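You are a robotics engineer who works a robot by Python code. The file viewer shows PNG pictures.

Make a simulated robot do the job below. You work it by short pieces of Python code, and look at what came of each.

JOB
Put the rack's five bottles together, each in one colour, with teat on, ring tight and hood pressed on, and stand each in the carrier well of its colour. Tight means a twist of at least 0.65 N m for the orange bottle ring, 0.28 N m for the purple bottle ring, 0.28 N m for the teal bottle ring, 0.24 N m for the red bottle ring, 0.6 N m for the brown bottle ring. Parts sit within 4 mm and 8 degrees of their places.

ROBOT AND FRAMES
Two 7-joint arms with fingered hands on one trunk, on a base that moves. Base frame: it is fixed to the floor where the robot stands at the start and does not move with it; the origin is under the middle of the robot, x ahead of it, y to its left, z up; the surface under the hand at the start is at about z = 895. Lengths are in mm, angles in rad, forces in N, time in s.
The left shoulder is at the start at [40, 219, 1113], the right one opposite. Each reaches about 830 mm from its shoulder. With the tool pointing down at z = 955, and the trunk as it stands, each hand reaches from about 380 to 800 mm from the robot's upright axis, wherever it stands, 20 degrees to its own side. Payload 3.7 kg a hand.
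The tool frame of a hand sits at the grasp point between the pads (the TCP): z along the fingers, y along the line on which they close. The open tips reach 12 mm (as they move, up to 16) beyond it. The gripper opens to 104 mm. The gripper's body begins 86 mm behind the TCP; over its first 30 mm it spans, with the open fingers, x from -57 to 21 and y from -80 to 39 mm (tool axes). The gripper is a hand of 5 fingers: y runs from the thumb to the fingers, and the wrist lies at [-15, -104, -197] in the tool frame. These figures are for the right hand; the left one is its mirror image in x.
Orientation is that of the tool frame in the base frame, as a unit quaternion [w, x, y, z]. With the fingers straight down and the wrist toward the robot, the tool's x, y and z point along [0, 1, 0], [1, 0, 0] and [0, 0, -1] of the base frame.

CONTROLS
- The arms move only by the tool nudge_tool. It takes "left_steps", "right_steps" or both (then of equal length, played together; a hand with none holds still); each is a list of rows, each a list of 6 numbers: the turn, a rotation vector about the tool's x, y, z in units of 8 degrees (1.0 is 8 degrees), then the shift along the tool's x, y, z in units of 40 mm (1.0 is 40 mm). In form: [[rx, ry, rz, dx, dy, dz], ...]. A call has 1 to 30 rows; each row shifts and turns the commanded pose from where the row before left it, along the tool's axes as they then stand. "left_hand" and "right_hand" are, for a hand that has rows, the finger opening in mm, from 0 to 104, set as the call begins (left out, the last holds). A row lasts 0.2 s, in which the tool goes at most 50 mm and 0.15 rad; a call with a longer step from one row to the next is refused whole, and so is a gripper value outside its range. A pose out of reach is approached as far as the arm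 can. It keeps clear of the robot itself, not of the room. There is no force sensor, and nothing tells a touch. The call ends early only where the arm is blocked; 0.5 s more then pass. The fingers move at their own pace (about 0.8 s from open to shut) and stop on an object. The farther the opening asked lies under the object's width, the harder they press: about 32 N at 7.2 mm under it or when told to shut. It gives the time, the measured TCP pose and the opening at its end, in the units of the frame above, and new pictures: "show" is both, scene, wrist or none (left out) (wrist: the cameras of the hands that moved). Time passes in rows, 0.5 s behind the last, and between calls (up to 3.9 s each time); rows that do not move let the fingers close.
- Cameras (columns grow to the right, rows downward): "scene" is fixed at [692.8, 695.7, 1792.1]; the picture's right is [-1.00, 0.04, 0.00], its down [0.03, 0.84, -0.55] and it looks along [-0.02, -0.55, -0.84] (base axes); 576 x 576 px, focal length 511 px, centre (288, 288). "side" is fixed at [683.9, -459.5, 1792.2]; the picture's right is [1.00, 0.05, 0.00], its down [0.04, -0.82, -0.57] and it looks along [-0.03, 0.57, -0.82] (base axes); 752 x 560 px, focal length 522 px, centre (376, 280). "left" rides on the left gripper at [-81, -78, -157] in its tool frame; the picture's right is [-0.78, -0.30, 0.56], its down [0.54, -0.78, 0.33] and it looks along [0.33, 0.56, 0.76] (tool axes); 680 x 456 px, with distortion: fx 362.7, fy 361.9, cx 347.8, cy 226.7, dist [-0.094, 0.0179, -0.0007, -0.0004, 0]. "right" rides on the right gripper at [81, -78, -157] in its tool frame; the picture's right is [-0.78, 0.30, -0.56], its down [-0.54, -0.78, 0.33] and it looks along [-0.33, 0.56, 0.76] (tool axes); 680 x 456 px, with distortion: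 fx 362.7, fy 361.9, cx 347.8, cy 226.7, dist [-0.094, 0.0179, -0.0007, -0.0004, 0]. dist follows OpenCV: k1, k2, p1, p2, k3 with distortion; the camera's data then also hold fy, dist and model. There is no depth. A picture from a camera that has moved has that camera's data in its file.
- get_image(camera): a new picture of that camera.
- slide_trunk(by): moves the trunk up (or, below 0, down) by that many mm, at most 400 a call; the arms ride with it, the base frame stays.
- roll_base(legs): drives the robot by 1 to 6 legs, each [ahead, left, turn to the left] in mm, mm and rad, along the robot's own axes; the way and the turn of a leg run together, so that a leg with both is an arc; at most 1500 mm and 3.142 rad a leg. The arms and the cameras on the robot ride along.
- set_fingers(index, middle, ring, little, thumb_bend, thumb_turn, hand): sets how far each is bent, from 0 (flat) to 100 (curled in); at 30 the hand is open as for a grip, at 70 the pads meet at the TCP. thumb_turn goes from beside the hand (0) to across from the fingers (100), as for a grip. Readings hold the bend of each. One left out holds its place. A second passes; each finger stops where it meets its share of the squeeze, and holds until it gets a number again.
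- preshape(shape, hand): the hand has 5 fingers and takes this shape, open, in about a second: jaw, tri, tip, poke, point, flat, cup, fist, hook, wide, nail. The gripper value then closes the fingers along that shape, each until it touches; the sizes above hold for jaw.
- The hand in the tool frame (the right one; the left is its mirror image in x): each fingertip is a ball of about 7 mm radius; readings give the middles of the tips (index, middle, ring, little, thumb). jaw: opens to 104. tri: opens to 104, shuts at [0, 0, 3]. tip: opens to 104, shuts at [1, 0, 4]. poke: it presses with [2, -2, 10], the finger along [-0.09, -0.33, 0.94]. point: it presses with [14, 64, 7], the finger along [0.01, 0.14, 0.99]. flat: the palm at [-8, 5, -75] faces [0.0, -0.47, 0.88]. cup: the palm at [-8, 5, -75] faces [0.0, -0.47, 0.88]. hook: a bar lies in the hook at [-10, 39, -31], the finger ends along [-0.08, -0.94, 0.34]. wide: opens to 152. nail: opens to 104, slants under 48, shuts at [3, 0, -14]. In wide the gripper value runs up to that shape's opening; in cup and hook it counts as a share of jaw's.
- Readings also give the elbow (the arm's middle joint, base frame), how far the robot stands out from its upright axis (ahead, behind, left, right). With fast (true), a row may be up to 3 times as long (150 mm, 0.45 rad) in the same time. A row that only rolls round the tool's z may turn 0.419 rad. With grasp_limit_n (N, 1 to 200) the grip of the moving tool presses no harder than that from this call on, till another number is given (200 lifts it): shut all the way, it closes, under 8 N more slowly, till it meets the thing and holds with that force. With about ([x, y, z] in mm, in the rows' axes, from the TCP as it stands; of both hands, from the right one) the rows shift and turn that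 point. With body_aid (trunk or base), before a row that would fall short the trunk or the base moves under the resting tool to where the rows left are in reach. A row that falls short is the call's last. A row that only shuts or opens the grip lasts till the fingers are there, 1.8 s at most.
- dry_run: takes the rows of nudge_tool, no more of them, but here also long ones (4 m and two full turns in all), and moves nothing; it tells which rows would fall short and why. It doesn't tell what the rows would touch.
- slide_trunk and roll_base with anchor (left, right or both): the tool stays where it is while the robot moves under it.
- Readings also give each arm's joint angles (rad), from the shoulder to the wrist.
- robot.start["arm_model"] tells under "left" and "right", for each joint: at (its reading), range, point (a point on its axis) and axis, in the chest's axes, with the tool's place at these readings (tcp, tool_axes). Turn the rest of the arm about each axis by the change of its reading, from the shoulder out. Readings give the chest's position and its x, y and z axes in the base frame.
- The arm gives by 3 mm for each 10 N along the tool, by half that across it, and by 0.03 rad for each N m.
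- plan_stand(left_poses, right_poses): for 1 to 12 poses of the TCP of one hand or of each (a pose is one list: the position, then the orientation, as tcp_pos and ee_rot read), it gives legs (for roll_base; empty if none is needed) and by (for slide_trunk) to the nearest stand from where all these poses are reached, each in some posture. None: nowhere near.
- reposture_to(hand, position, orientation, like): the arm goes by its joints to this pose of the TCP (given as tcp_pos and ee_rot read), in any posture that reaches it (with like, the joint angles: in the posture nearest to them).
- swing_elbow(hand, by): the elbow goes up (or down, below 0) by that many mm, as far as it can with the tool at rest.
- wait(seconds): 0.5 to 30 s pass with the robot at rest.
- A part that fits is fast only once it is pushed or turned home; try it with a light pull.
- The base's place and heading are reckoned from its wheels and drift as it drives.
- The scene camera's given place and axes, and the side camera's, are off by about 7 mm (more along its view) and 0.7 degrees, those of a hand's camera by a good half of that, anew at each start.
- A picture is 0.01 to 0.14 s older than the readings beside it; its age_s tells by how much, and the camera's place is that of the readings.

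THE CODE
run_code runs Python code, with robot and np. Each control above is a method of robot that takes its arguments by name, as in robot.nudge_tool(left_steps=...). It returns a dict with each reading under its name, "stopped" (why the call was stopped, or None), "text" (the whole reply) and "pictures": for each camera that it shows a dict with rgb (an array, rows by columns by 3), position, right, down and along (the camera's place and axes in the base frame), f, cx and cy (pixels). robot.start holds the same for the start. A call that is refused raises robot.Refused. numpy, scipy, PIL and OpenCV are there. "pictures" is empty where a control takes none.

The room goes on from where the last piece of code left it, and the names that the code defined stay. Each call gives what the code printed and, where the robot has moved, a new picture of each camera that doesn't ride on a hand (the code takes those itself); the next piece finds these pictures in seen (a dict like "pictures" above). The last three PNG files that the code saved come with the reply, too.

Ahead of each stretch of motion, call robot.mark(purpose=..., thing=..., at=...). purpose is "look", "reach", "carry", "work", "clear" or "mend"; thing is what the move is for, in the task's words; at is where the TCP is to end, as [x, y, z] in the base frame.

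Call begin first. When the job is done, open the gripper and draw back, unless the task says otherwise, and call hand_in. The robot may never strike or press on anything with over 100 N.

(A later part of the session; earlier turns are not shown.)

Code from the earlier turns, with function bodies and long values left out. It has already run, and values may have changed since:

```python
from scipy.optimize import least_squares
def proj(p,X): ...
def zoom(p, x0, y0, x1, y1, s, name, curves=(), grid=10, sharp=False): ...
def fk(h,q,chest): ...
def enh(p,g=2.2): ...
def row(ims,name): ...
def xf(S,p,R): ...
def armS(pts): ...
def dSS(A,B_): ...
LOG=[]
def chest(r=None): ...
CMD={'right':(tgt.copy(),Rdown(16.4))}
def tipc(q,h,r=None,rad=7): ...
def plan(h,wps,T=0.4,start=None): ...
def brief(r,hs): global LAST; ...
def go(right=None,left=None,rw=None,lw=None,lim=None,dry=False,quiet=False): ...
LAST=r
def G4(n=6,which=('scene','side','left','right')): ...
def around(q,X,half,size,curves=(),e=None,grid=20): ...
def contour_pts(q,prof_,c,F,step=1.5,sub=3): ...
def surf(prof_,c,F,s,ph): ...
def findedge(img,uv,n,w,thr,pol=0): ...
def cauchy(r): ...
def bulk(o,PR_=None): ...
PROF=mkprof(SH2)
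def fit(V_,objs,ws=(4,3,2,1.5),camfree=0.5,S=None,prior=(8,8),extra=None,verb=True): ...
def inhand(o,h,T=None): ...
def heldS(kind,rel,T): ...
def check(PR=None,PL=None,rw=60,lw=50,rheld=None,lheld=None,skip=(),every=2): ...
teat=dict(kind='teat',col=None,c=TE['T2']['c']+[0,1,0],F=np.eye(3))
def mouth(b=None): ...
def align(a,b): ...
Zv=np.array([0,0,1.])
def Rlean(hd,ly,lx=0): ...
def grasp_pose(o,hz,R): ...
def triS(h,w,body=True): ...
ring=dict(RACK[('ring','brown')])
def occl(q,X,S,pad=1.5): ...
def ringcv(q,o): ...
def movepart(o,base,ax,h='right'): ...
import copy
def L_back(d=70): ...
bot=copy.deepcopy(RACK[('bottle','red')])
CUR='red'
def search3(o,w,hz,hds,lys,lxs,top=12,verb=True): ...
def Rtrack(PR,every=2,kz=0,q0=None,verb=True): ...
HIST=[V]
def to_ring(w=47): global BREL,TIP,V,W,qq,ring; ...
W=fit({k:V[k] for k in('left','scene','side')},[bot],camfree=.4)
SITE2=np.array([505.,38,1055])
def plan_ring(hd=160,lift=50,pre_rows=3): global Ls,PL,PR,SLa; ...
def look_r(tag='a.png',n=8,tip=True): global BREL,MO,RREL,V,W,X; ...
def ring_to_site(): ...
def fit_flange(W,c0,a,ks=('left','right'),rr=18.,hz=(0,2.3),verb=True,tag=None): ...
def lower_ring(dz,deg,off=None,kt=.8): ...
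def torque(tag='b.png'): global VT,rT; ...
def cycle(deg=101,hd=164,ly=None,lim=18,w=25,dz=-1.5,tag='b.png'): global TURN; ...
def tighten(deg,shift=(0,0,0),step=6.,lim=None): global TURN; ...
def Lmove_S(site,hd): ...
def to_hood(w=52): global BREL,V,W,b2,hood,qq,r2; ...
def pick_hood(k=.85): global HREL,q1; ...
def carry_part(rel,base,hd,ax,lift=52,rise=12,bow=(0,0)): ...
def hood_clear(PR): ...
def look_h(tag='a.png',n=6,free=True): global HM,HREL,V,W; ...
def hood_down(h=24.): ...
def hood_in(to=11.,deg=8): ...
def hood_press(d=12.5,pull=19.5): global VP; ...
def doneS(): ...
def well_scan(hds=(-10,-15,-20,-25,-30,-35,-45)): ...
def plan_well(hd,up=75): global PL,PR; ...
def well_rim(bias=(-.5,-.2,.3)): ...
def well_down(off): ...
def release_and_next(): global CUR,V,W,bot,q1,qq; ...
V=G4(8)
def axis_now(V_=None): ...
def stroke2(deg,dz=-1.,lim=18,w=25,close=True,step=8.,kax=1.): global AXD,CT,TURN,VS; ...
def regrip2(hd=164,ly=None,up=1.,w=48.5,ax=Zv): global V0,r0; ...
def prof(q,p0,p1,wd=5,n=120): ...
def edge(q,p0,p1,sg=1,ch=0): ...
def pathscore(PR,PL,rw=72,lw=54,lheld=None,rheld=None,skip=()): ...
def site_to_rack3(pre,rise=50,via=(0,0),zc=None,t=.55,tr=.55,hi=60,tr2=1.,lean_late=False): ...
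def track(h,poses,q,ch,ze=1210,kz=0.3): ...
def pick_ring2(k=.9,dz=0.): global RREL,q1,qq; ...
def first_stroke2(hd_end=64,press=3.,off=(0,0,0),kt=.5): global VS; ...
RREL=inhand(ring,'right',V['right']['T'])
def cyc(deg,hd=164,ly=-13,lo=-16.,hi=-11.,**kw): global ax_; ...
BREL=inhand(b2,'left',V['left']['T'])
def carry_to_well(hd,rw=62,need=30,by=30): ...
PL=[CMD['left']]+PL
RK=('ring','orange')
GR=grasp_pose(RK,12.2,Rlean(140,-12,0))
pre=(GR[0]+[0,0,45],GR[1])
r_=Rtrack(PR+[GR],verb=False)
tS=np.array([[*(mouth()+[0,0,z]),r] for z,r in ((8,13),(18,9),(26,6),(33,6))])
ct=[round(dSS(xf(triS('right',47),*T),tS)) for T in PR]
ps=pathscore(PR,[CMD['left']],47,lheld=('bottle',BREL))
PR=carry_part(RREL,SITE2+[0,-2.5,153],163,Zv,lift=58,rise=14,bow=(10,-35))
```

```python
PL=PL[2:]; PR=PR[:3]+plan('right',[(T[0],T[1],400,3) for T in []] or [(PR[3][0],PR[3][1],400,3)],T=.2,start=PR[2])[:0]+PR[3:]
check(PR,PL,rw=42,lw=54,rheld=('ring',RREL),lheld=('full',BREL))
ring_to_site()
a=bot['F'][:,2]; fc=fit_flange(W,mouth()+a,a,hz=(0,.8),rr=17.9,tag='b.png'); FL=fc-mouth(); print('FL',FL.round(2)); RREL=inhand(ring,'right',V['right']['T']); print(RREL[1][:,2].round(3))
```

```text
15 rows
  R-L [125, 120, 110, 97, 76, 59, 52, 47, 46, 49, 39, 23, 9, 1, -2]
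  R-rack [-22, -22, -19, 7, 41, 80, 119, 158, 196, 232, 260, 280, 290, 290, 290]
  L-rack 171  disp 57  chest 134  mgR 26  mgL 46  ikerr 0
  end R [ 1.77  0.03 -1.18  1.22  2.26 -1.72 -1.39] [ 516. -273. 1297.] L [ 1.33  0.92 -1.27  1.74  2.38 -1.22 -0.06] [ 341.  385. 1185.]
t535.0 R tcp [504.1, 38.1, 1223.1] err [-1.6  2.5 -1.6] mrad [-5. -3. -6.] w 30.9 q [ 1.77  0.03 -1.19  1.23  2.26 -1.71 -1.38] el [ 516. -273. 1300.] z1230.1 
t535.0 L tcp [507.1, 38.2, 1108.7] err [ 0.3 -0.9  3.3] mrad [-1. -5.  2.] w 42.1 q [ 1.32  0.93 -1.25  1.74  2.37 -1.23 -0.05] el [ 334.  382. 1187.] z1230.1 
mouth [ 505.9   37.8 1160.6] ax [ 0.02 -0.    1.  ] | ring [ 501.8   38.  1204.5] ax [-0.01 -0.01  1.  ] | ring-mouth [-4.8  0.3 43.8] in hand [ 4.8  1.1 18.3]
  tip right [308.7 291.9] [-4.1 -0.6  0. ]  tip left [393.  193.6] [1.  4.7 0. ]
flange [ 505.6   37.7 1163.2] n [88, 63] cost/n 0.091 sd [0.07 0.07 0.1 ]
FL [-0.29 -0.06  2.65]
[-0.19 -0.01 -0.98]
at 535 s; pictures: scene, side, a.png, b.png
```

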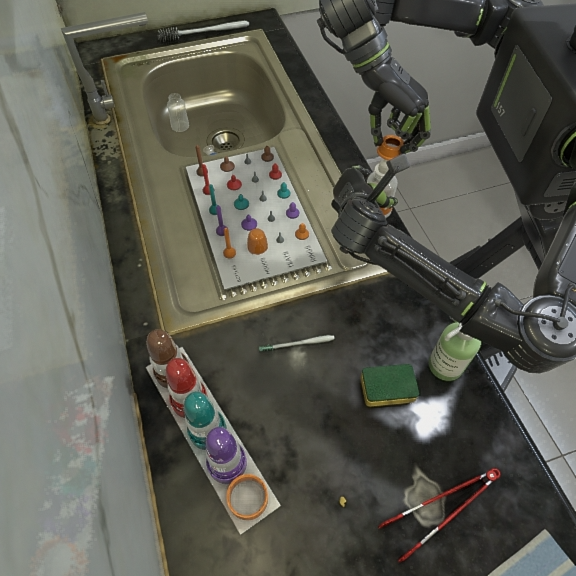

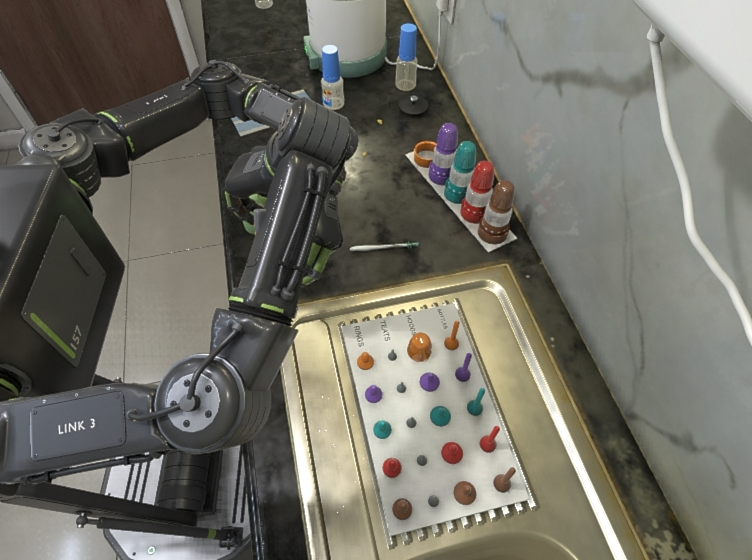

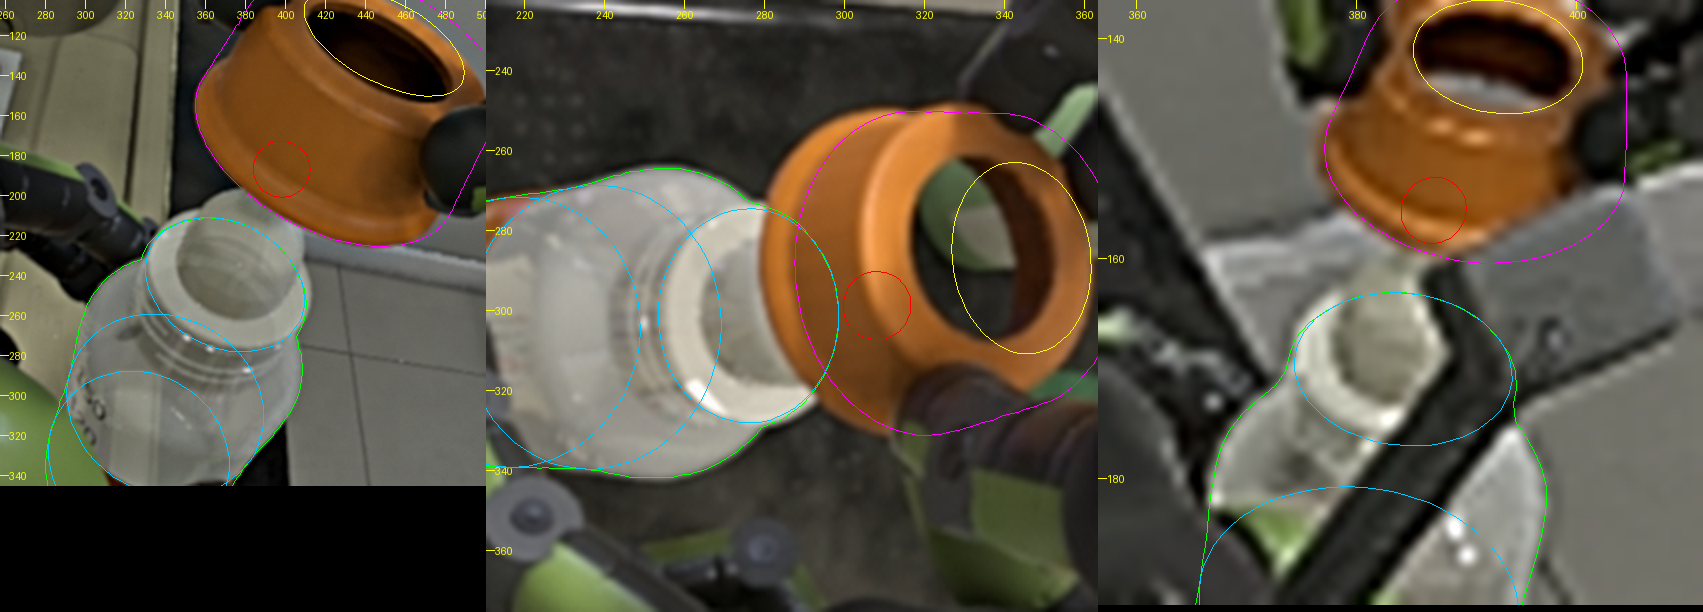

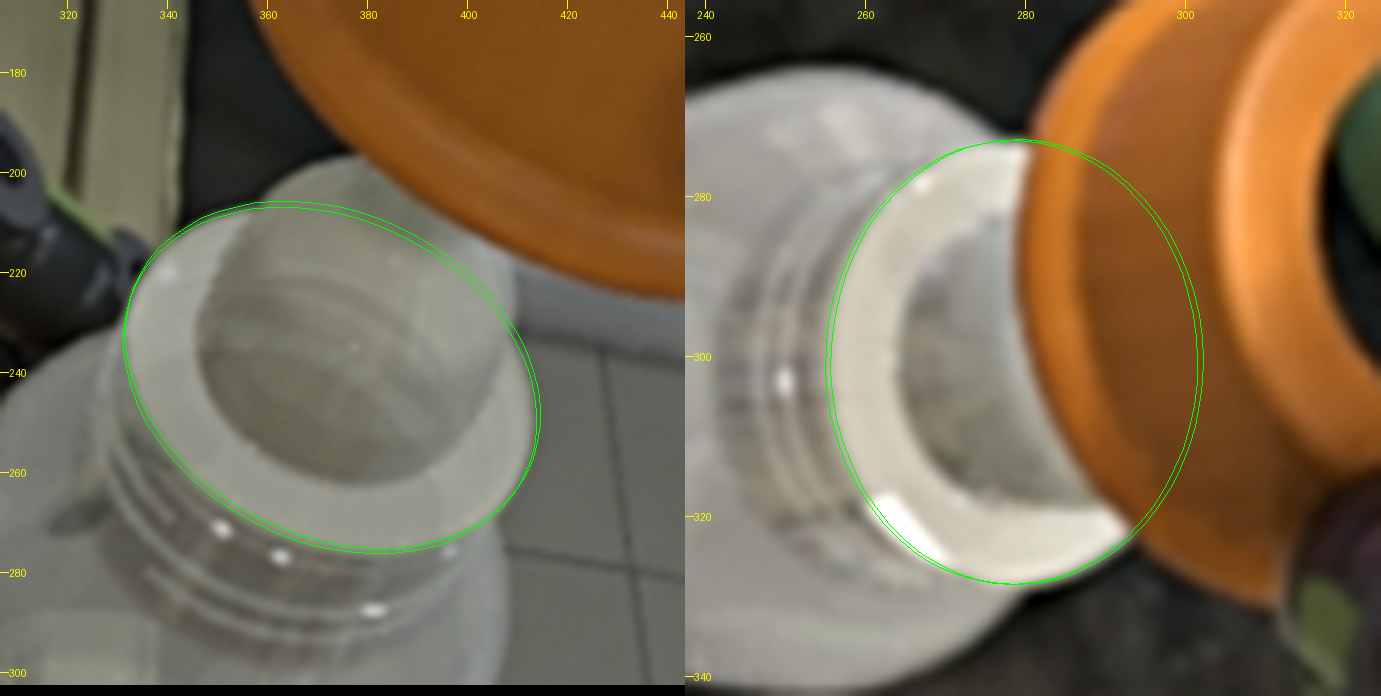

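```python
V=G4(8); T=V['right']['T']; best=None
for dx,dy,tx,ty in ((5,2,0,0),(5,3,.1,0),(5,3,-.1,0),(6,3,0,.1),(6,3,0,-.1),(4,4,.1,.1)):
    r_=copy.deepcopy(ring); F=align(Zv,T[1]@np.array([-.19+tx,ty,-.98])/np.linalg.norm([-.19+tx,ty,-.98])); r_['c']=T[0]+T[1]@np.array([4.8+dx,1.1+dy-1,18.3]); r_['F']=F; r_['prior']=(4,8); r_['teat']=teat
    b_=copy.deepcopy(bot); Wc=fit(V,[r_,b_],ws=(6,4,3,2,1.5),camfree=.4,verb=False); rel=inhand(r_,'right',T); print(rel[0].round(1),rel[1][:,2].round(3),r_['c'].round(1),r_['F'][:,2].round(3))
ring=r_; bot=b_; W=Wc; RREL=rel; print(LAST['right_fingertips'])
for t_ in np.array(LAST['right_fingertips'])[[0,1,4]]:
    d_=t_-RREL[0]; h_=d_@RREL[1][:,2]; print('tip height on ring',round(h_,1),'radius',round(np.linalg.norm(d_-h_*RREL[1][:,2]),1))
row([around(W['right'],ring['c']+[0,0,12],55,600,ringcv(W['right'],ring)+tipc(W['right'],'right'),e=1.1),around(W['left'],ring['c']+[0,0,12],55,600,ringcv(W['left'],ring),e=1.8),around(W['scene'],ring['c']+[0,0,12],55,600,ringcv(W['scene'],ring),e=1.3)],'d.png')
```

```text
[ 8.   0.1 21.3] [-0.13  0.02 -0.99] [ 502.1   35.3 1201. ] [-0.06 -0.06  1.  ]
[ 8.   0.1 21.3] [-0.13  0.02 -0.99] [ 502.1   35.3 1200.9] [-0.06 -0.06  1.  ]
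[ 8.   0.1 21.3] [-0.13  0.02 -0.99] [ 502.1   35.3 1200.9] [-0.06 -0.06  1.  ]
[ 8.   0.1 21.3] [-0.13  0.02 -0.99] [ 502.1   35.3 1200.9] [-0.06 -0.06  1.  ]
[ 8.   0.1 21.3] [-0.13  0.02 -0.99] [ 502.1   35.3 1201. ] [-0.06 -0.06  1.  ]
[ 8.   0.1 21.3] [-0.13  0.02 -0.99] [ 502.1   35.3 1200.9] [-0.05 -0.06  1.  ]
[[9.6, 25.4, 4.1], [-8.9, 21.0, 3.1], [-25.8, -3.6, -65.3], [-37.4, -4.8, -71.6], [0.4, -21.9, 2.4]]
tip height on ring 17.3 radius 25.2
tip height on ring 20.6 radius 25.1
tip height on ring 19.3 radius 23.0
at 535 s; pictures: d.png
```

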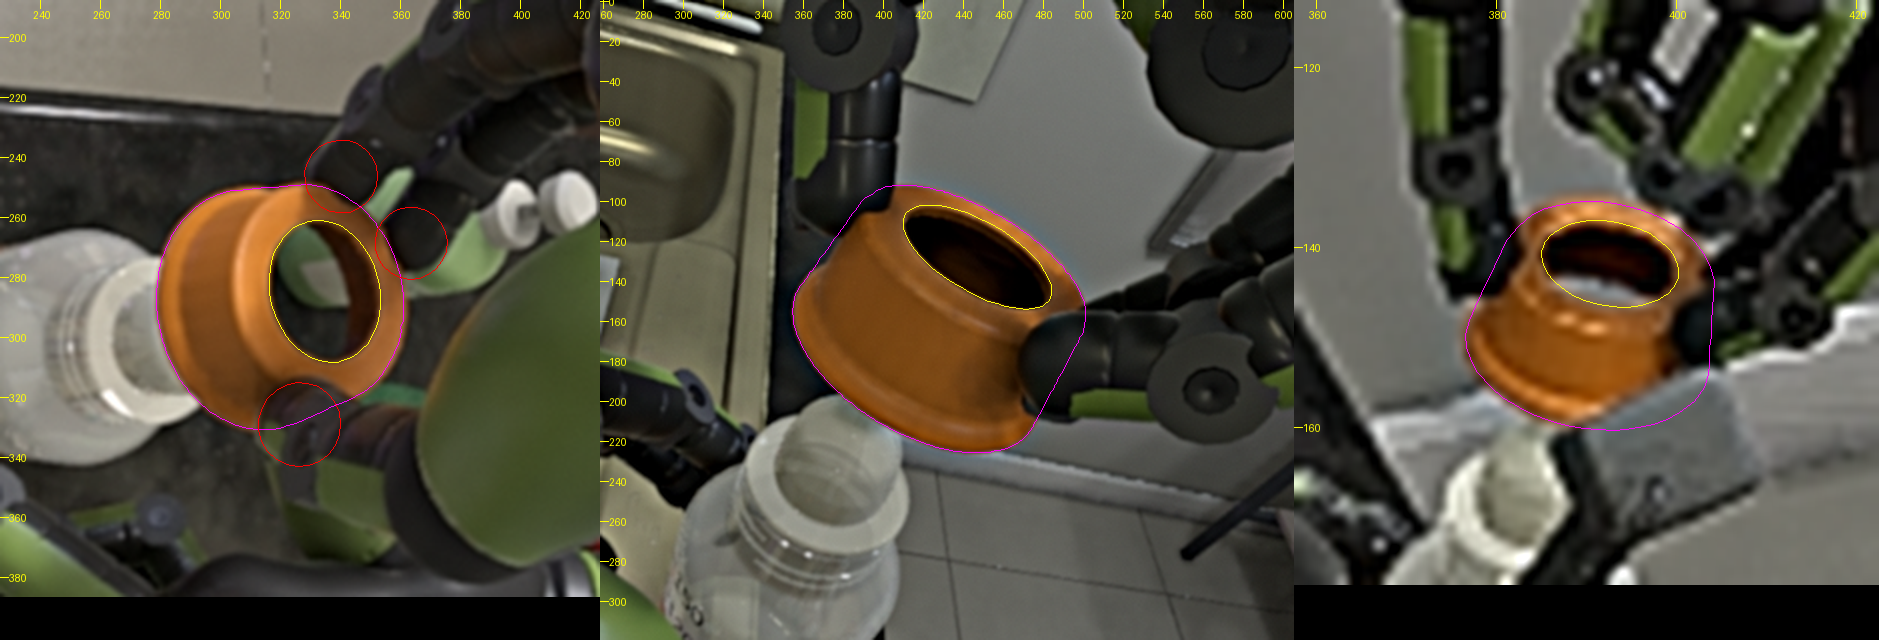

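```python
a=bot['F'][:,2]
def fit_flange2(W,c0,a,ring_,ks=('left','right'),rr=17.9,hz=(0,.8)):
    c=np.array(c0,float); t=np.zeros(2); PROF['flange']=np.array([[rr,hz[0]],[rr,hz[1]]])
    S=np.vstack([bulk(ring_),[[*(ring_['c']+ring_['F'][:,2]*3),22]],[[*(c0+a*10),12.5]],[[*(c0+a*20),9]],[[*(c0+a*33),6]]])
    def Fm(t): v=a+np.r_[t,0]; return align(Zv,v/np.linalg.norm(v))
    for w in (3,2,1.2):
        Ms=[]
        for k in ks:
            q=W[k]; s,ph,n=contour_pts(q,PROF['flange'],c,Fm(t)); X=surf(PROF['flange'],c,Fm(t),s,ph); e,ok=findedge(q['f32'].astype(np.float32).mean(2),proj(q,X),n,w,2.,pol=1); ok&=~occl(q,X,S); Ms.append((q,(X[ok]-c)@Fm(t),e[ok],n[ok]))
        f=lambda x:np.concatenate([.4*cauchy(np.sum((proj(q,x[:3]+X@Fm(x[3:]).T)-e)*n,1)/(.2+.1*w)) for q,X,e,n in Ms]+[(x[:3]-c0)/2.,x[3:]/.15])
        s_=least_squares(f,np.r_[c,t],x_scale=[1,1,1,.05,.05]); c=s_.x[:3]; t=s_.x[3:]
    return c,t,s_.cost/len(s_.fun),np.sqrt(np.diag(np.linalg.inv(s_.jac.T@s_.jac)))
c,t,cs,sd=fit_flange2(W,mouth()+a*2,a,ring); print('flange-mouth',(c-mouth()).round(2),'tilt',t.round(3),cs,sd.round(3))
ix=[i for i,v in enumerate(HIST) if abs(v['right']['T'][0][2]-1218)<4 and abs(v['right']['T'][0][0]-506)<4]; print(ix)
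row([zoom(enh(v['left'],1.7),315,180,435,310,5,None,[],grid=20) for v in (HIST[ix[-2]],HIST[ix[-1]],V)],'d.png')
row([zoom(enh(v['right'],1.1),230,255,310,340,7,None,[],grid=20) for v in (HIST[ix[-2]],HIST[ix[-1]],V)],'e.png')
```

```text
flange-mouth [ 0.09 -0.48  2.69] tilt [-0.06  0.04] 0.06990471779421366 [0.07 0.2  0.11 0.01 0.02]
[2, 11, 21]
at 535 s; pictures: d.png, e.png
```

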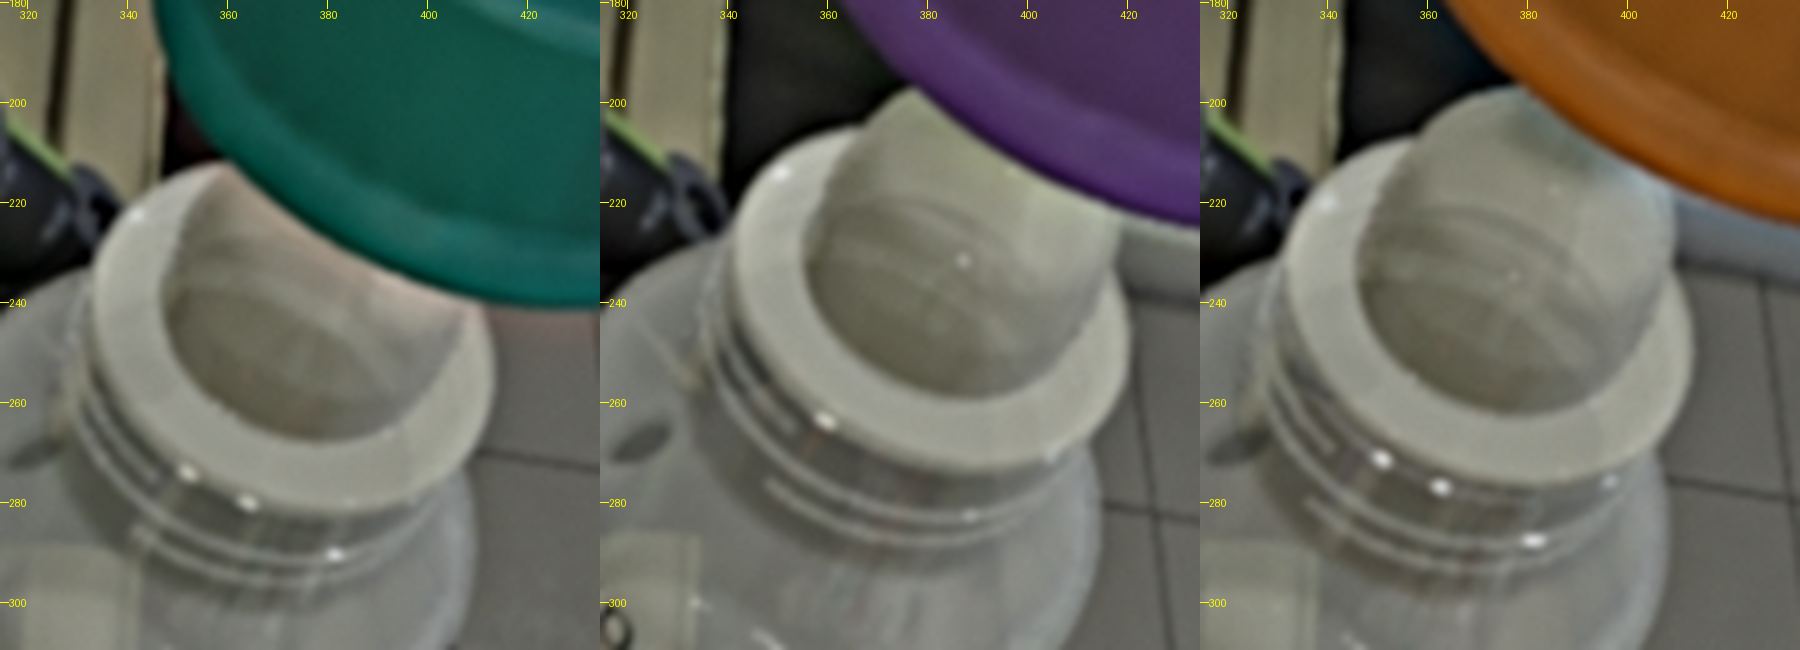

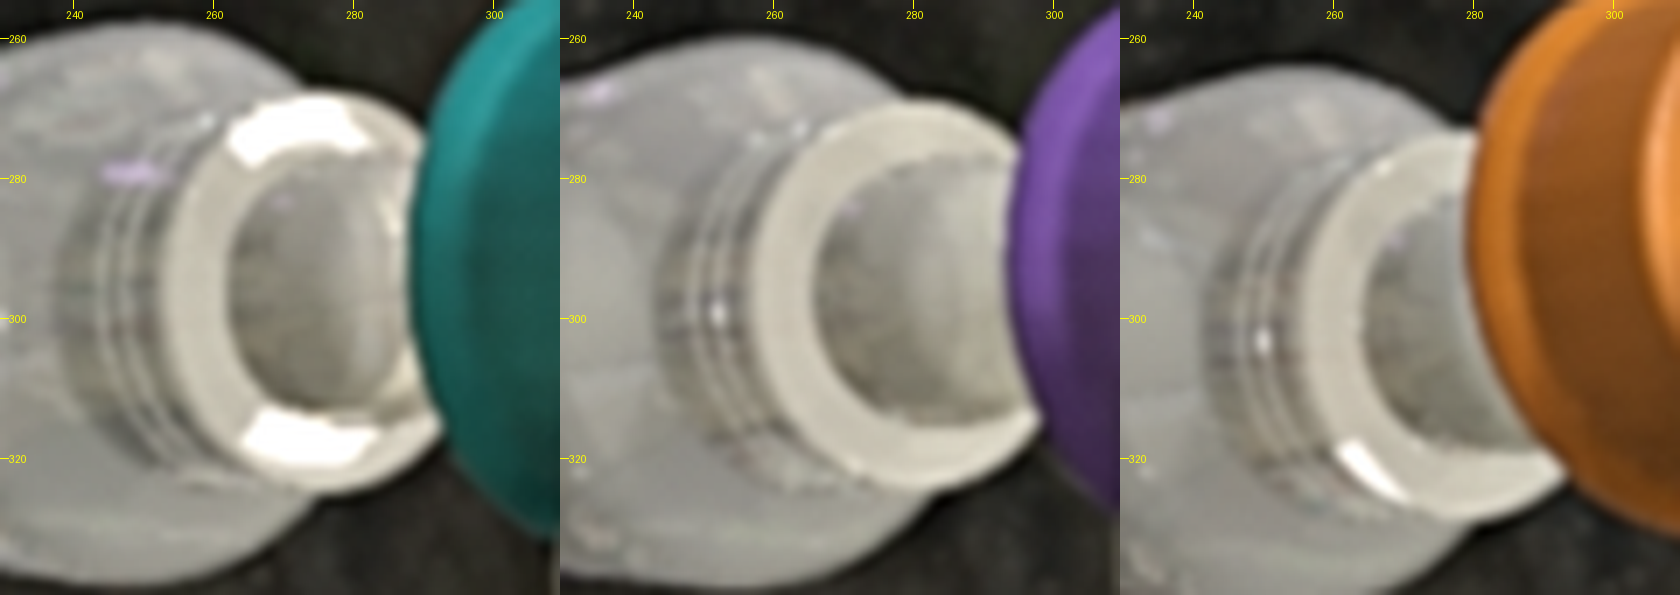

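```python
FL=np.array([-.1,-.25,2.])
T=movepart(ring,mouth()+[0,-.2,0]+a*8.5,a)
robot.mark(purpose='carry',thing=CUR+' bottle ring',at=T[0].tolist())
go(right=plan('right',[(T[0]+a*24,T[1],30,.3),(T[0],T[1],35)])); brief(LAST,['left']); look_r()
RREL=inhand(ring,'right',V['right']['T']); look_r(); print(LAST['right_fingertips'])
```

```text
t537.0 R tcp [509.9, 43.3, 1191.1] err [-1.3  4.1 -1.5] mrad [ -7. -10.  -4.] w 30.9 q [ 1.73 -0.01 -1.25  1.14  2.27 -1.74 -1.41] el [ 515. -258. 1282.] z1226.8 
t537.0 L tcp [506.7, 38.3, 1109.2] err [-0.1 -0.8  3.8] mrad [-1. -5.  2.] w 42.2 q [ 1.33  0.93 -1.25  1.74  2.37 -1.23 -0.04] el [ 336.  385. 1186.] z1226.8 
mouth [ 505.8   37.3 1161.2] ax [ 0.02 -0.02  1.  ] | ring [ 507.2   37.9 1168.5] ax [ 0.01 -0.    1.  ] | ring-mouth [1.3 0.8 7.2] in hand [ 8.8  0.2 21.4]
  tip right [341.4 278.6] [-0.7  0.1  0. ]  tip left [396.6 187.5] [0.3 2.7 0. ]
mouth [ 505.7   37.3 1161.3] ax [ 0.02 -0.02  1.  ] | ring [ 507.2   37.9 1168.5] ax [ 0.01 -0.    1.  ] | ring-mouth [1.3 0.8 7.2] in hand [ 8.8  0.2 21.4]
  tip right [341.5 278.7] [-0.6  0.1  0. ]  tip left [396.7 187.7] [0.2 2.8 0. ]
[[9.6, 25.4, 4.1], [-8.9, 21.0, 3.1], [-25.8, -3.6, -65.3], [-37.4, -4.8, -71.6], [0.4, -22.4, 3.3]]
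at 537 s; pictures: scene, side, a.png
```

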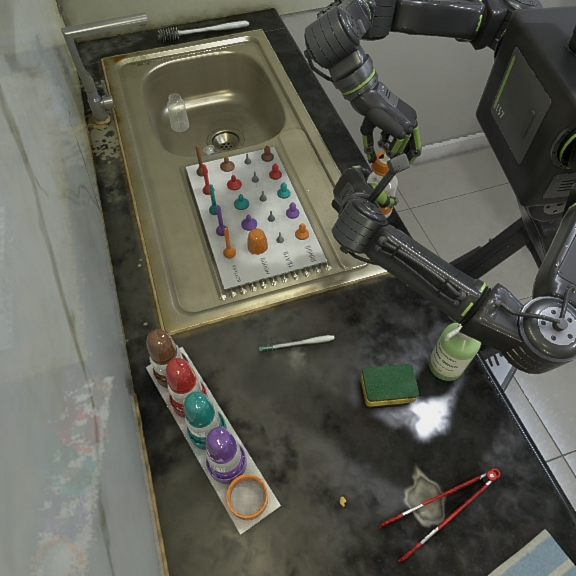

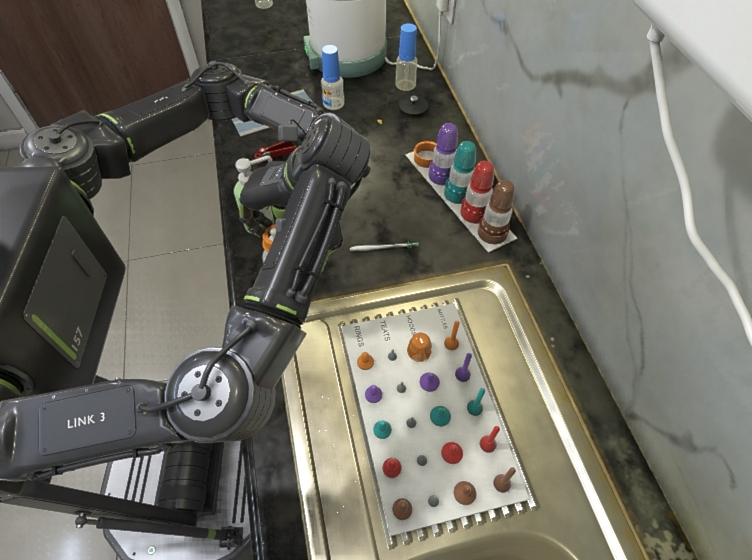

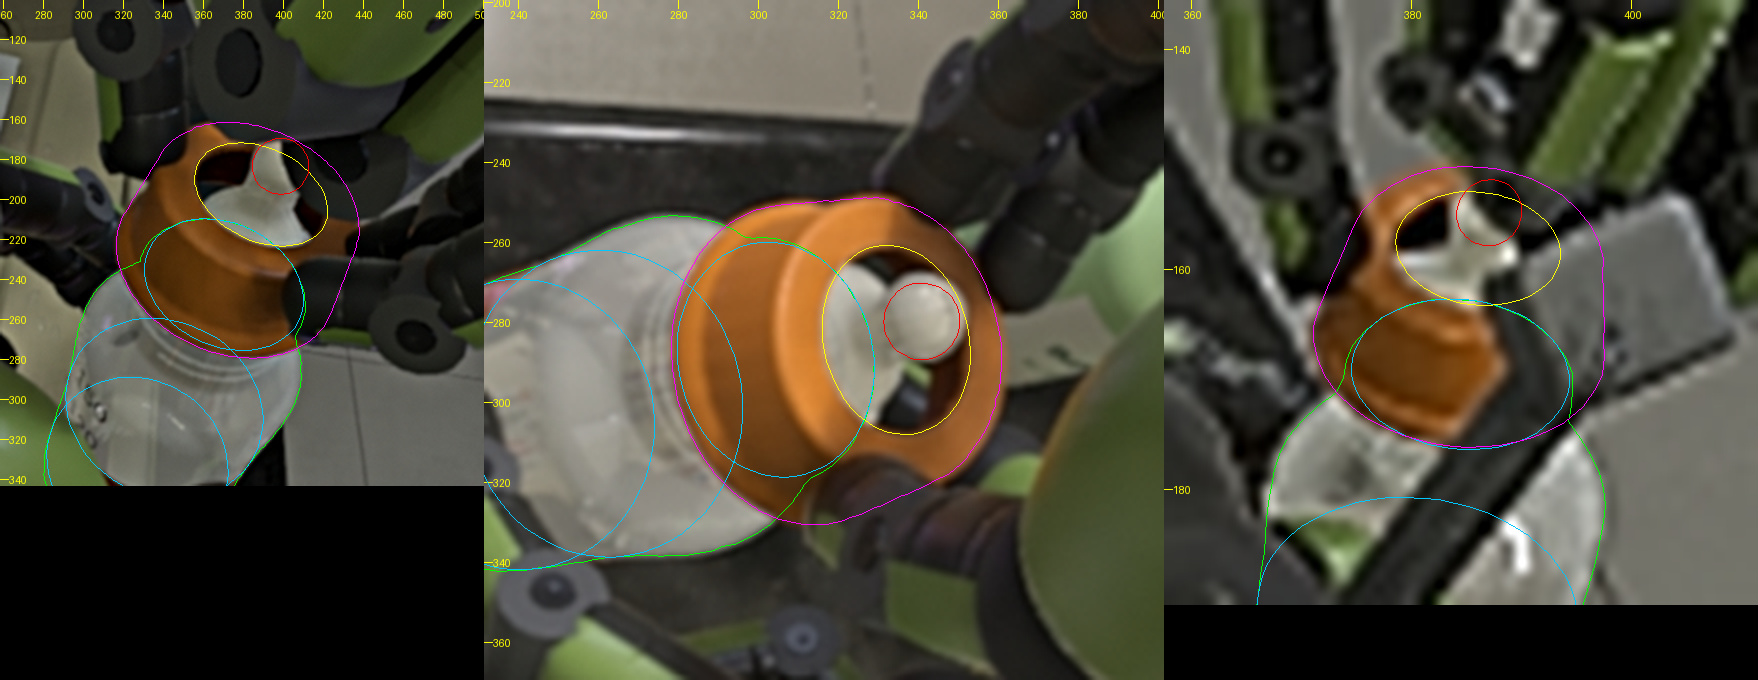

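```python
lower_ring(2.6,5,off=(-.8,.1,0),kt=.5); RREL=inhand(ring,'right',V['right']['T'])
```

```text
t538.4 R tcp [511.1, 42.7, 1188.7] err [ 1.4  4.6 -1.3] mrad [-1. -5. -4.] w 31.0 q [ 1.72  0.03 -1.24  1.21  2.26 -1.66 -1.33] el [ 516. -275. 1277.] z1226.9 
t538.4 L tcp [507.0, 38.2, 1108.7] err [ 0.2 -0.9  3.3] mrad [-1. -5.  2.] w 41.8 q [ 1.33  0.93 -1.25  1.74  2.37 -1.23 -0.04] el [ 338.  382. 1183.] z1226.9 
mouth [ 506.    37.  1160.6] ax [ 0.01 -0.02  1.  ] | ring [ 506.    37.2 1166.2] ax [ 0.03 -0.01  1.  ] | ring-mouth [-0.   0.3  5.6] in hand [ 9.3  1.1 21.4]
  tip right [344.5 279.3] [-0.5  0.5  0. ]  tip left [399.2 191.4] [-0.1  4.   0. ]
at 538 s; pictures: scene, side, a.png
```

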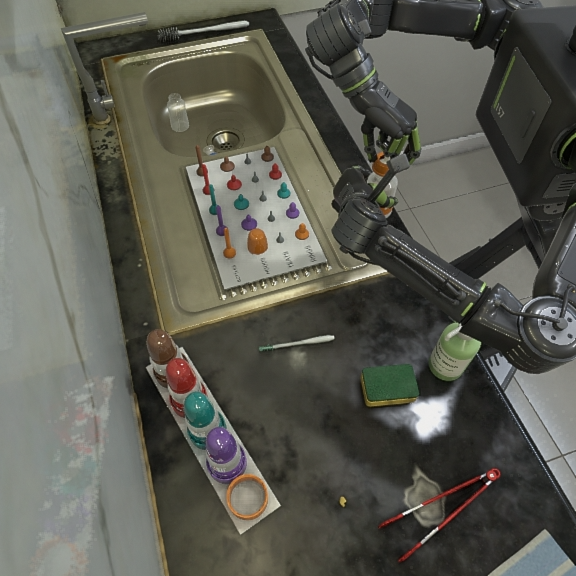

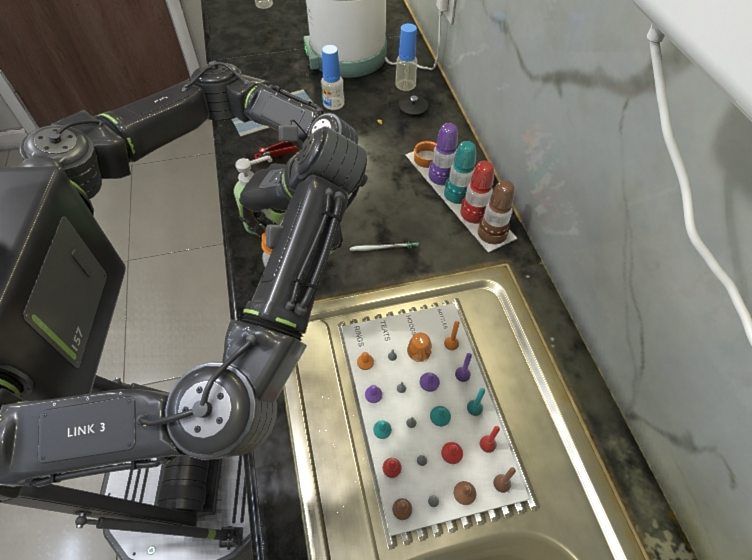

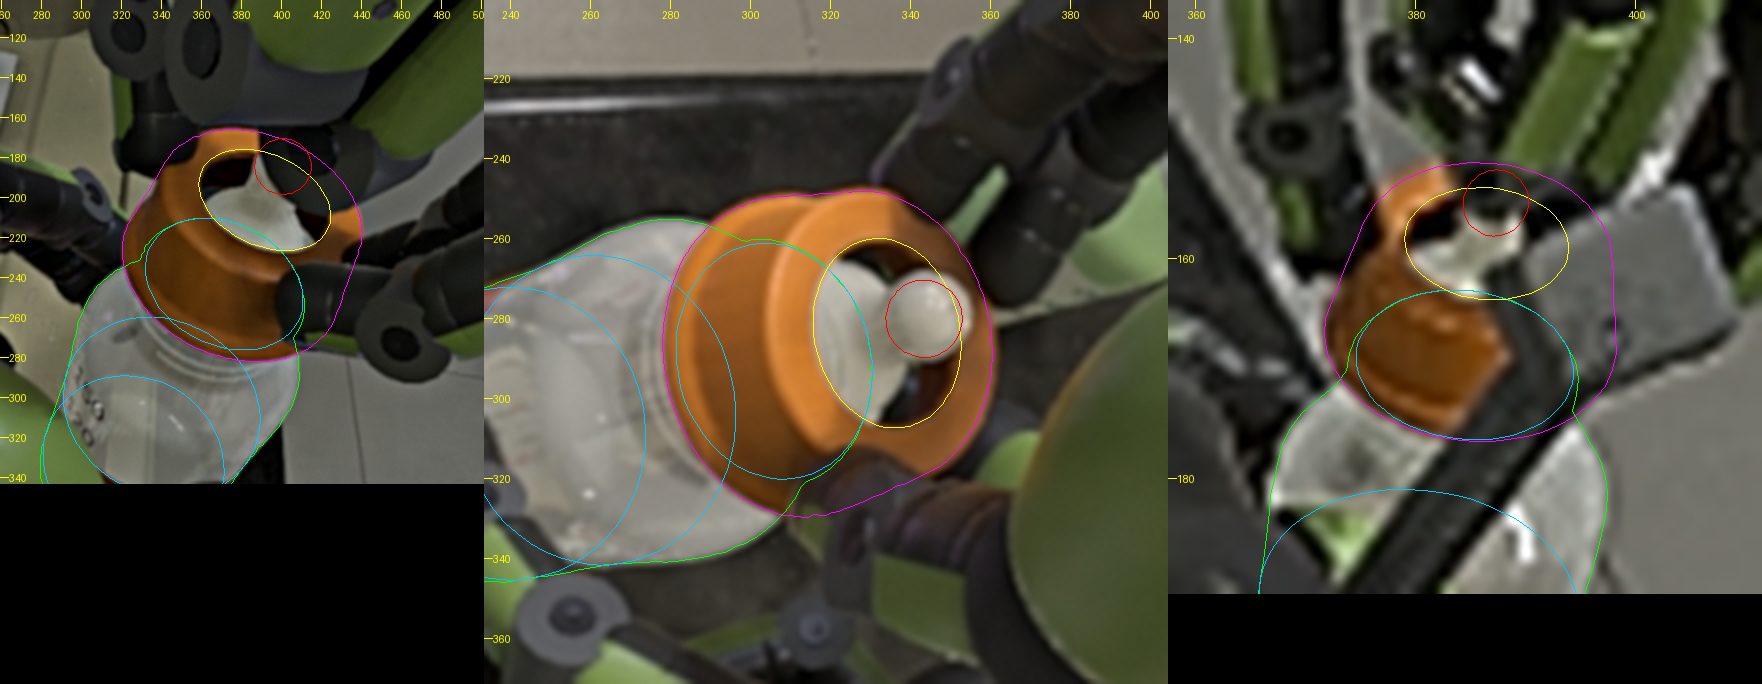

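```python
import inspect
lower_ring(7.5,8,off=(0,0,0),kt=.3)
```

```text
t539.7 R tcp [510.4, 41.7, 1182.2] err [ 0.2  4.4 -0.3] mrad [-0. -6. -6.] w 30.4 q [ 1.7   0.09 -1.25  1.32  2.22 -1.55 -1.2 ] el [ 520. -294. 1274.] z1226.9 
t539.7 L tcp [506.9, 38.1, 1108.4] err [ 0.1 -1.   3. ] mrad [-0. -2.  1.] w 41.8 q [ 1.33  0.93 -1.25  1.74  2.37 -1.23 -0.04] el [ 338.  382. 1183.] z1226.9 
mouth [ 506.7   37.6 1159.7] ax [ 0.02 -0.02  1.  ] | ring [ 505.7   37.1 1159.6] ax [ 0.02 -0.02  1.  ] | ring-mouth [-1.  -0.5 -0.1] in hand [ 8.9  0.6 21.3]
  tip right [354.5 280.9] [-0.8  1.   0. ]  tip left [401.2 191.9] [-2.6  2.2  0. ]
at 540 s; pictures: scene, side, a.png
```

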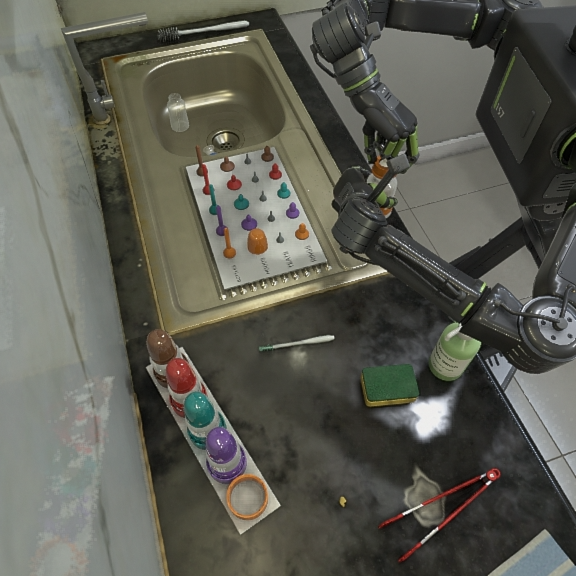

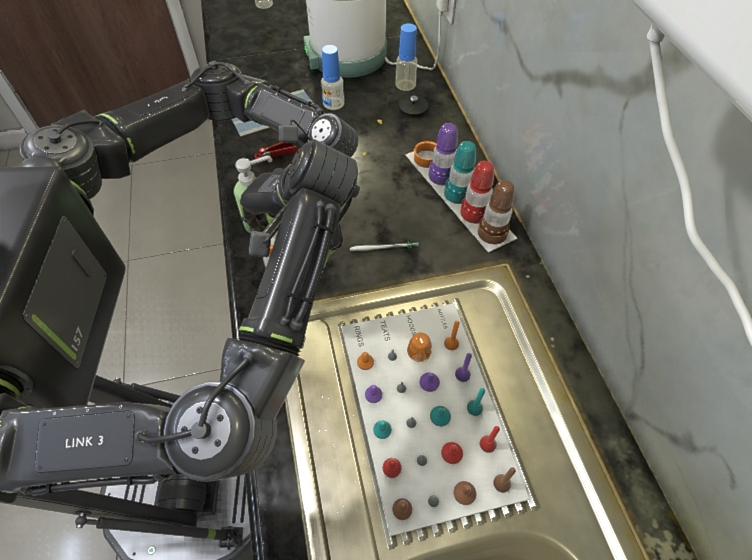

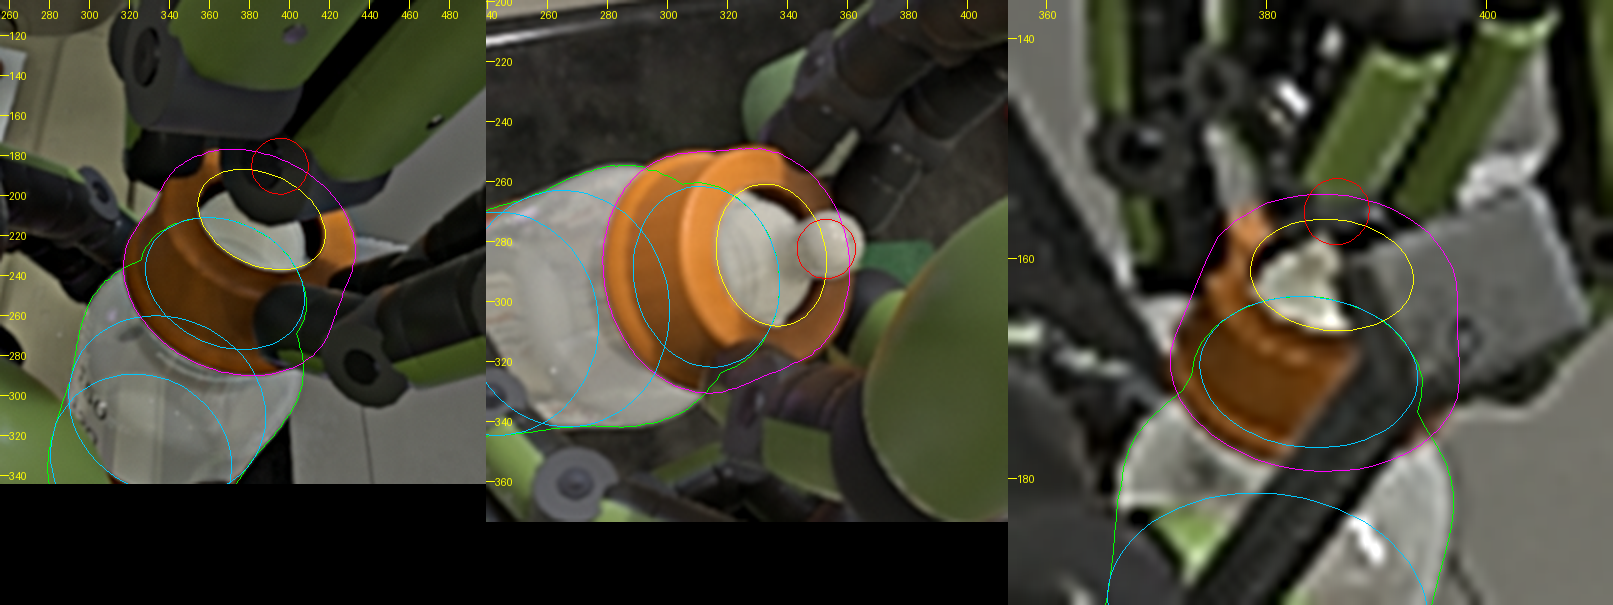

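```python
def nz(r,h): 
    for k in r:
        pass
print([k for k in LOG[-1].keys()])
for r in LOG[-8:]:
    print(round(r['time'],1) if 'time' in r else '', np.round(r['left_tcp_pos'],1), np.round(r['right_tcp_pos'],1), np.round(r['left_joint angles'],3))
for v in HIST[-4:]:
    print({h:(v[h]['T'][0].round(1)) for h in ('left','right')})
```

```text
['stopped', 'text', 't', 'left_tcp_pos', 'left_ee_rot', 'left_grip_width', 'left_shape', 'left_bend', 'left_fingertips', 'left_joint angles', 'left_elbow', 'right_tcp_pos', 'right_ee_rot', 'right_grip_width', 'right_shape', 'right_bend', 'right_fingertips', 'right_joint angles', 'right_elbow', "right joints allow a turn about the tool's z of", 'trunk travel left (down, up)', 'robot x, y, heading', 'stands out', 'chest position', 'chest axes', 'pictures']
 [ 524.   118.3 1080.8] [643.  -28.7 922.3] [ 1.21  1.25 -1.26  1.84  2.41 -0.96 -0.04]
 [ 507.1   38.2 1108.7] [ 504.1   38.1 1223.1] [ 1.32  0.93 -1.25  1.74  2.37 -1.23 -0.05]
 [ 506.7   38.3 1109.2] [ 509.9   43.3 1191.1] [ 1.33  0.93 -1.25  1.75  2.37 -1.23 -0.04]
 [ 506.7   38.3 1109.2] [ 509.9   43.3 1191.1] [ 1.33  0.93 -1.25  1.75  2.37 -1.23 -0.04]
 [ 507.    38.2 1108.7] [ 511.1   42.7 1188.7] [ 1.33  0.93 -1.25  1.74  2.37 -1.23 -0.04]
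 [ 507.    38.2 1108.7] [ 511.1   42.7 1188.7] [ 1.33  0.93 -1.25  1.74  2.37 -1.23 -0.04]
 [ 506.9   38.1 1108.4] [ 510.4   41.7 1182.2] [ 1.33  0.93 -1.25  1.74  2.37 -1.23 -0.04]
 [ 506.9   38.1 1108.4] [ 510.4   41.7 1182.2] [ 1.33  0.93 -1.25  1.74  2.37 -1.23 -0.04]
{'left': array([ 506.2,   38.6, 1109.3]), 'right': array([ 509.8,   43.4, 1190.8])}
{'left': array([ 506.2,   38.6, 1109.3]), 'right': array([ 509.8,   43.4, 1190.8])}
{'left': array([ 506.5,   38.5, 1108.8]), 'right': array([ 510.4,   42.3, 1188.6])}
{'left': array([ 506.2,   38.4, 1108.5]), 'right': array([ 509.9,   41.4, 1181.9])}
at 540 s; pictures: none, as the robot has not moved
```

```python
RREL=inhand(ring,'right',V['right']['T'])
lower_ring(5,7,off=(-.2,-.1,0),kt=.3); brief(LAST,['right'])
```

```text
t541.0 R tcp [512.6, 40.6, 1175.1] err [ 1.1  3.3 -2.4] mrad [-2. -6. -4.] w 30.4 q [ 1.7   0.14 -1.28  1.39  2.2  -1.46 -1.09] el [ 520. -308. 1277.] z1227.3 
t541.0 L tcp [507.1, 38.1, 1108.9] err [ 0.3 -1.   3.5] mrad [-0. -2.  1.] w 41.7 q [ 1.33  0.93 -1.25  1.74  2.37 -1.23 -0.04] el [ 338.  383. 1183.] z1227.3 
mouth [ 507.3   37.8 1160.4] ax [ 0.02 -0.01  1.  ] | ring [ 507.    38.  1153.6] ax [ 0.02 -0.02  1.  ] | ring-mouth [-0.1  0.1 -6.8] in hand [ 8.6  1.2 21.2]
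  tip right [362.6 276.7] [-0.6  0.7  0. ]  tip left [388.5 179.4] [ 3.1 -1.8  0. ]
t541.0 R tcp [512.6, 40.6, 1175.1] err [ 1.1  3.3 -2.4] mrad [-2. -6. -4.] w 30.4 q [ 1.7   0.14 -1.28  1.39  2.2  -1.46 -1.09] el [ 520. -308. 1277.] z1227.3
at 541 s; pictures: scene, side, a.png
```

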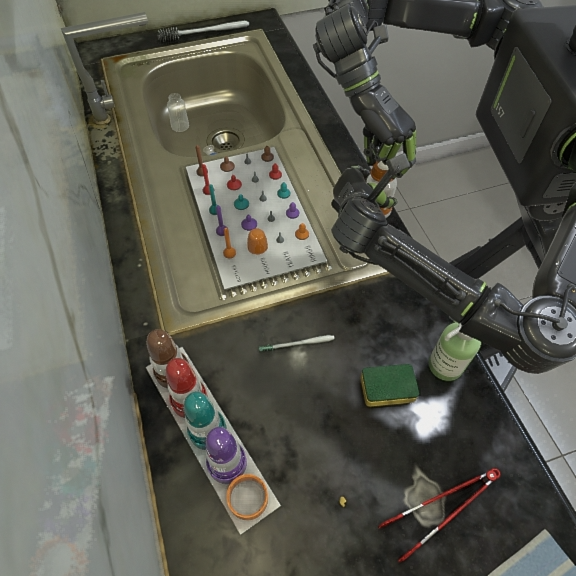

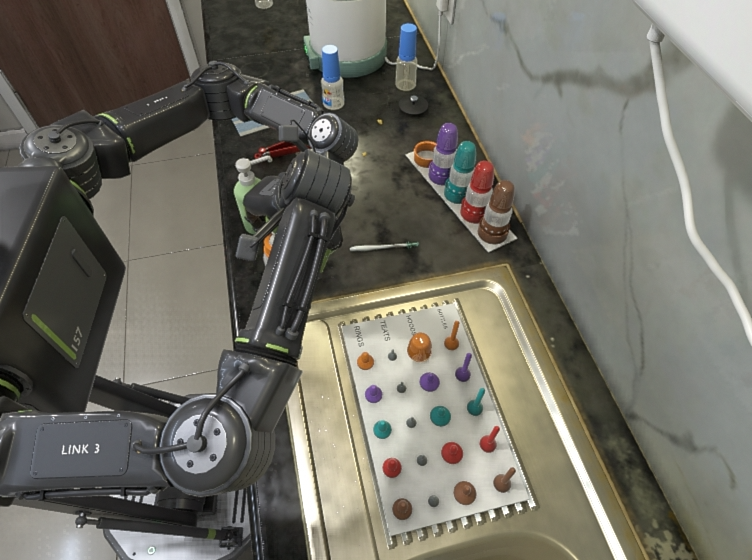

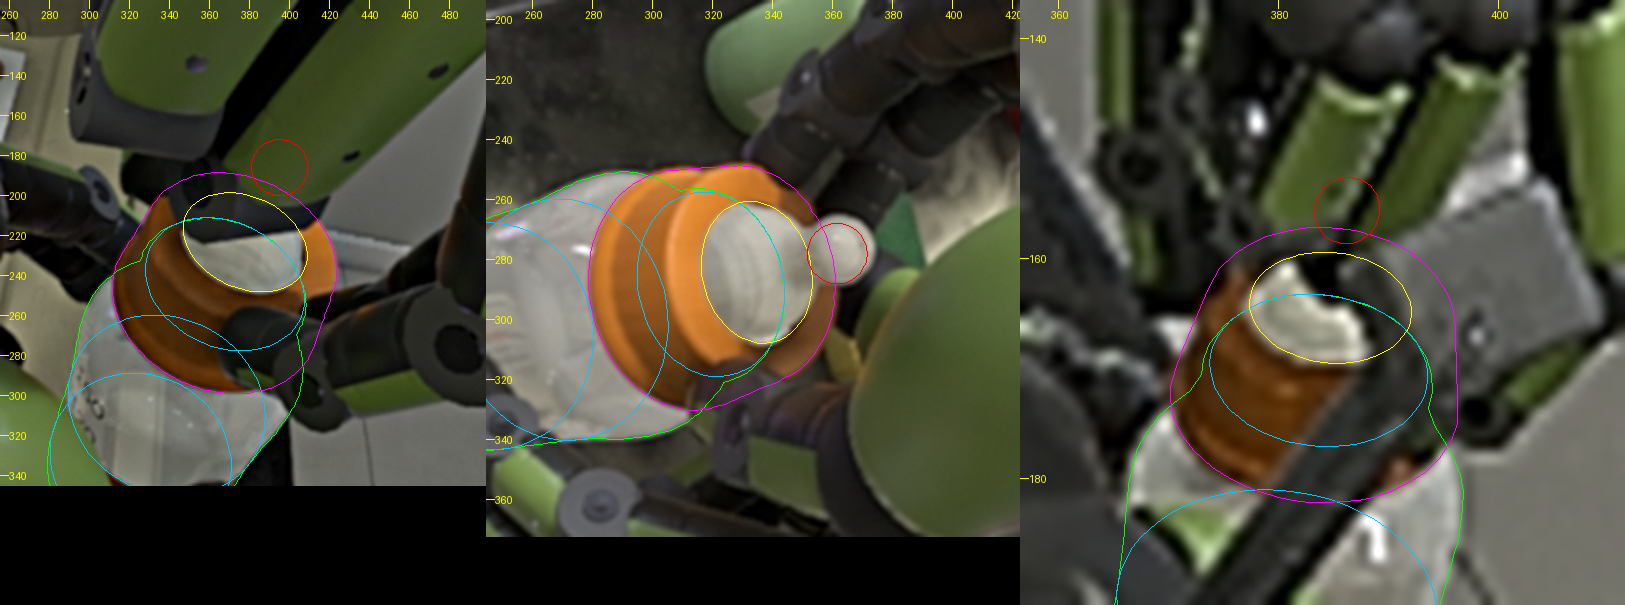

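```python
SLa=np.vstack([xf(triS('left',54),*CMD['left']),armS(fk('left',np.array(LAST['left_joint angles']),chest())[2])[-9:]])
RREL=inhand(ring,'right',V['right']['T'])
TURN=first_stroke2(64,kt=.4); brief(LAST,['right'])
```

```text
turn 79 clear [14, 13, 12, 13, 15, 18, 21, 21, 19, 17, 14, 11, 7, 6] (np.float64(0.21288573786147513), np.float64(0.5374300000000001), np.float64(3.1235582011452997e-12))
t544.1 R tcp [511.8, 33.7, 1169.8] err [ 0.8  3.9 -0.3] mrad [ 4. -3. -7.] w 30.4 q [ 2.1   0.28 -1.63  1.95  1.54 -1.01  0.76] el [ 480. -356. 1386.] z1228.7 
t544.1 L tcp [506.5, 39.3, 1108.0] err [-0.3  0.2  2.6] mrad [ 2. -4. -0.] w 41.8 q [ 1.34  0.93 -1.26  1.74  2.38 -1.23 -0.06] el [ 339.  385. 1185.] z1228.7 
mouth [ 505.9   37.6 1158.4] ax [ 0.01 -0.02  1.  ] | ring [ 506.    38.  1147.3] ax [ 0.   -0.03  1.  ] | ring-mouth [  0.2   0.1 -11.1] in hand [ 8.6  0.9 20.8]
  tip right [370.7 277.2] [ 2.  -0.6  0. ]  tip left [405.2 191.2] [-2.7  1.   0. ]
t544.1 R tcp [511.8, 33.7, 1169.8] err [ 0.8  3.9 -0.3] mrad [ 4. -3. -7.] w 30.4 q [ 2.1   0.28 -1.63  1.95  1.54 -1.01  0.76] el [ 480. -356. 1386.] z1228.7
at 544 s; pictures: scene, side, a.png
```

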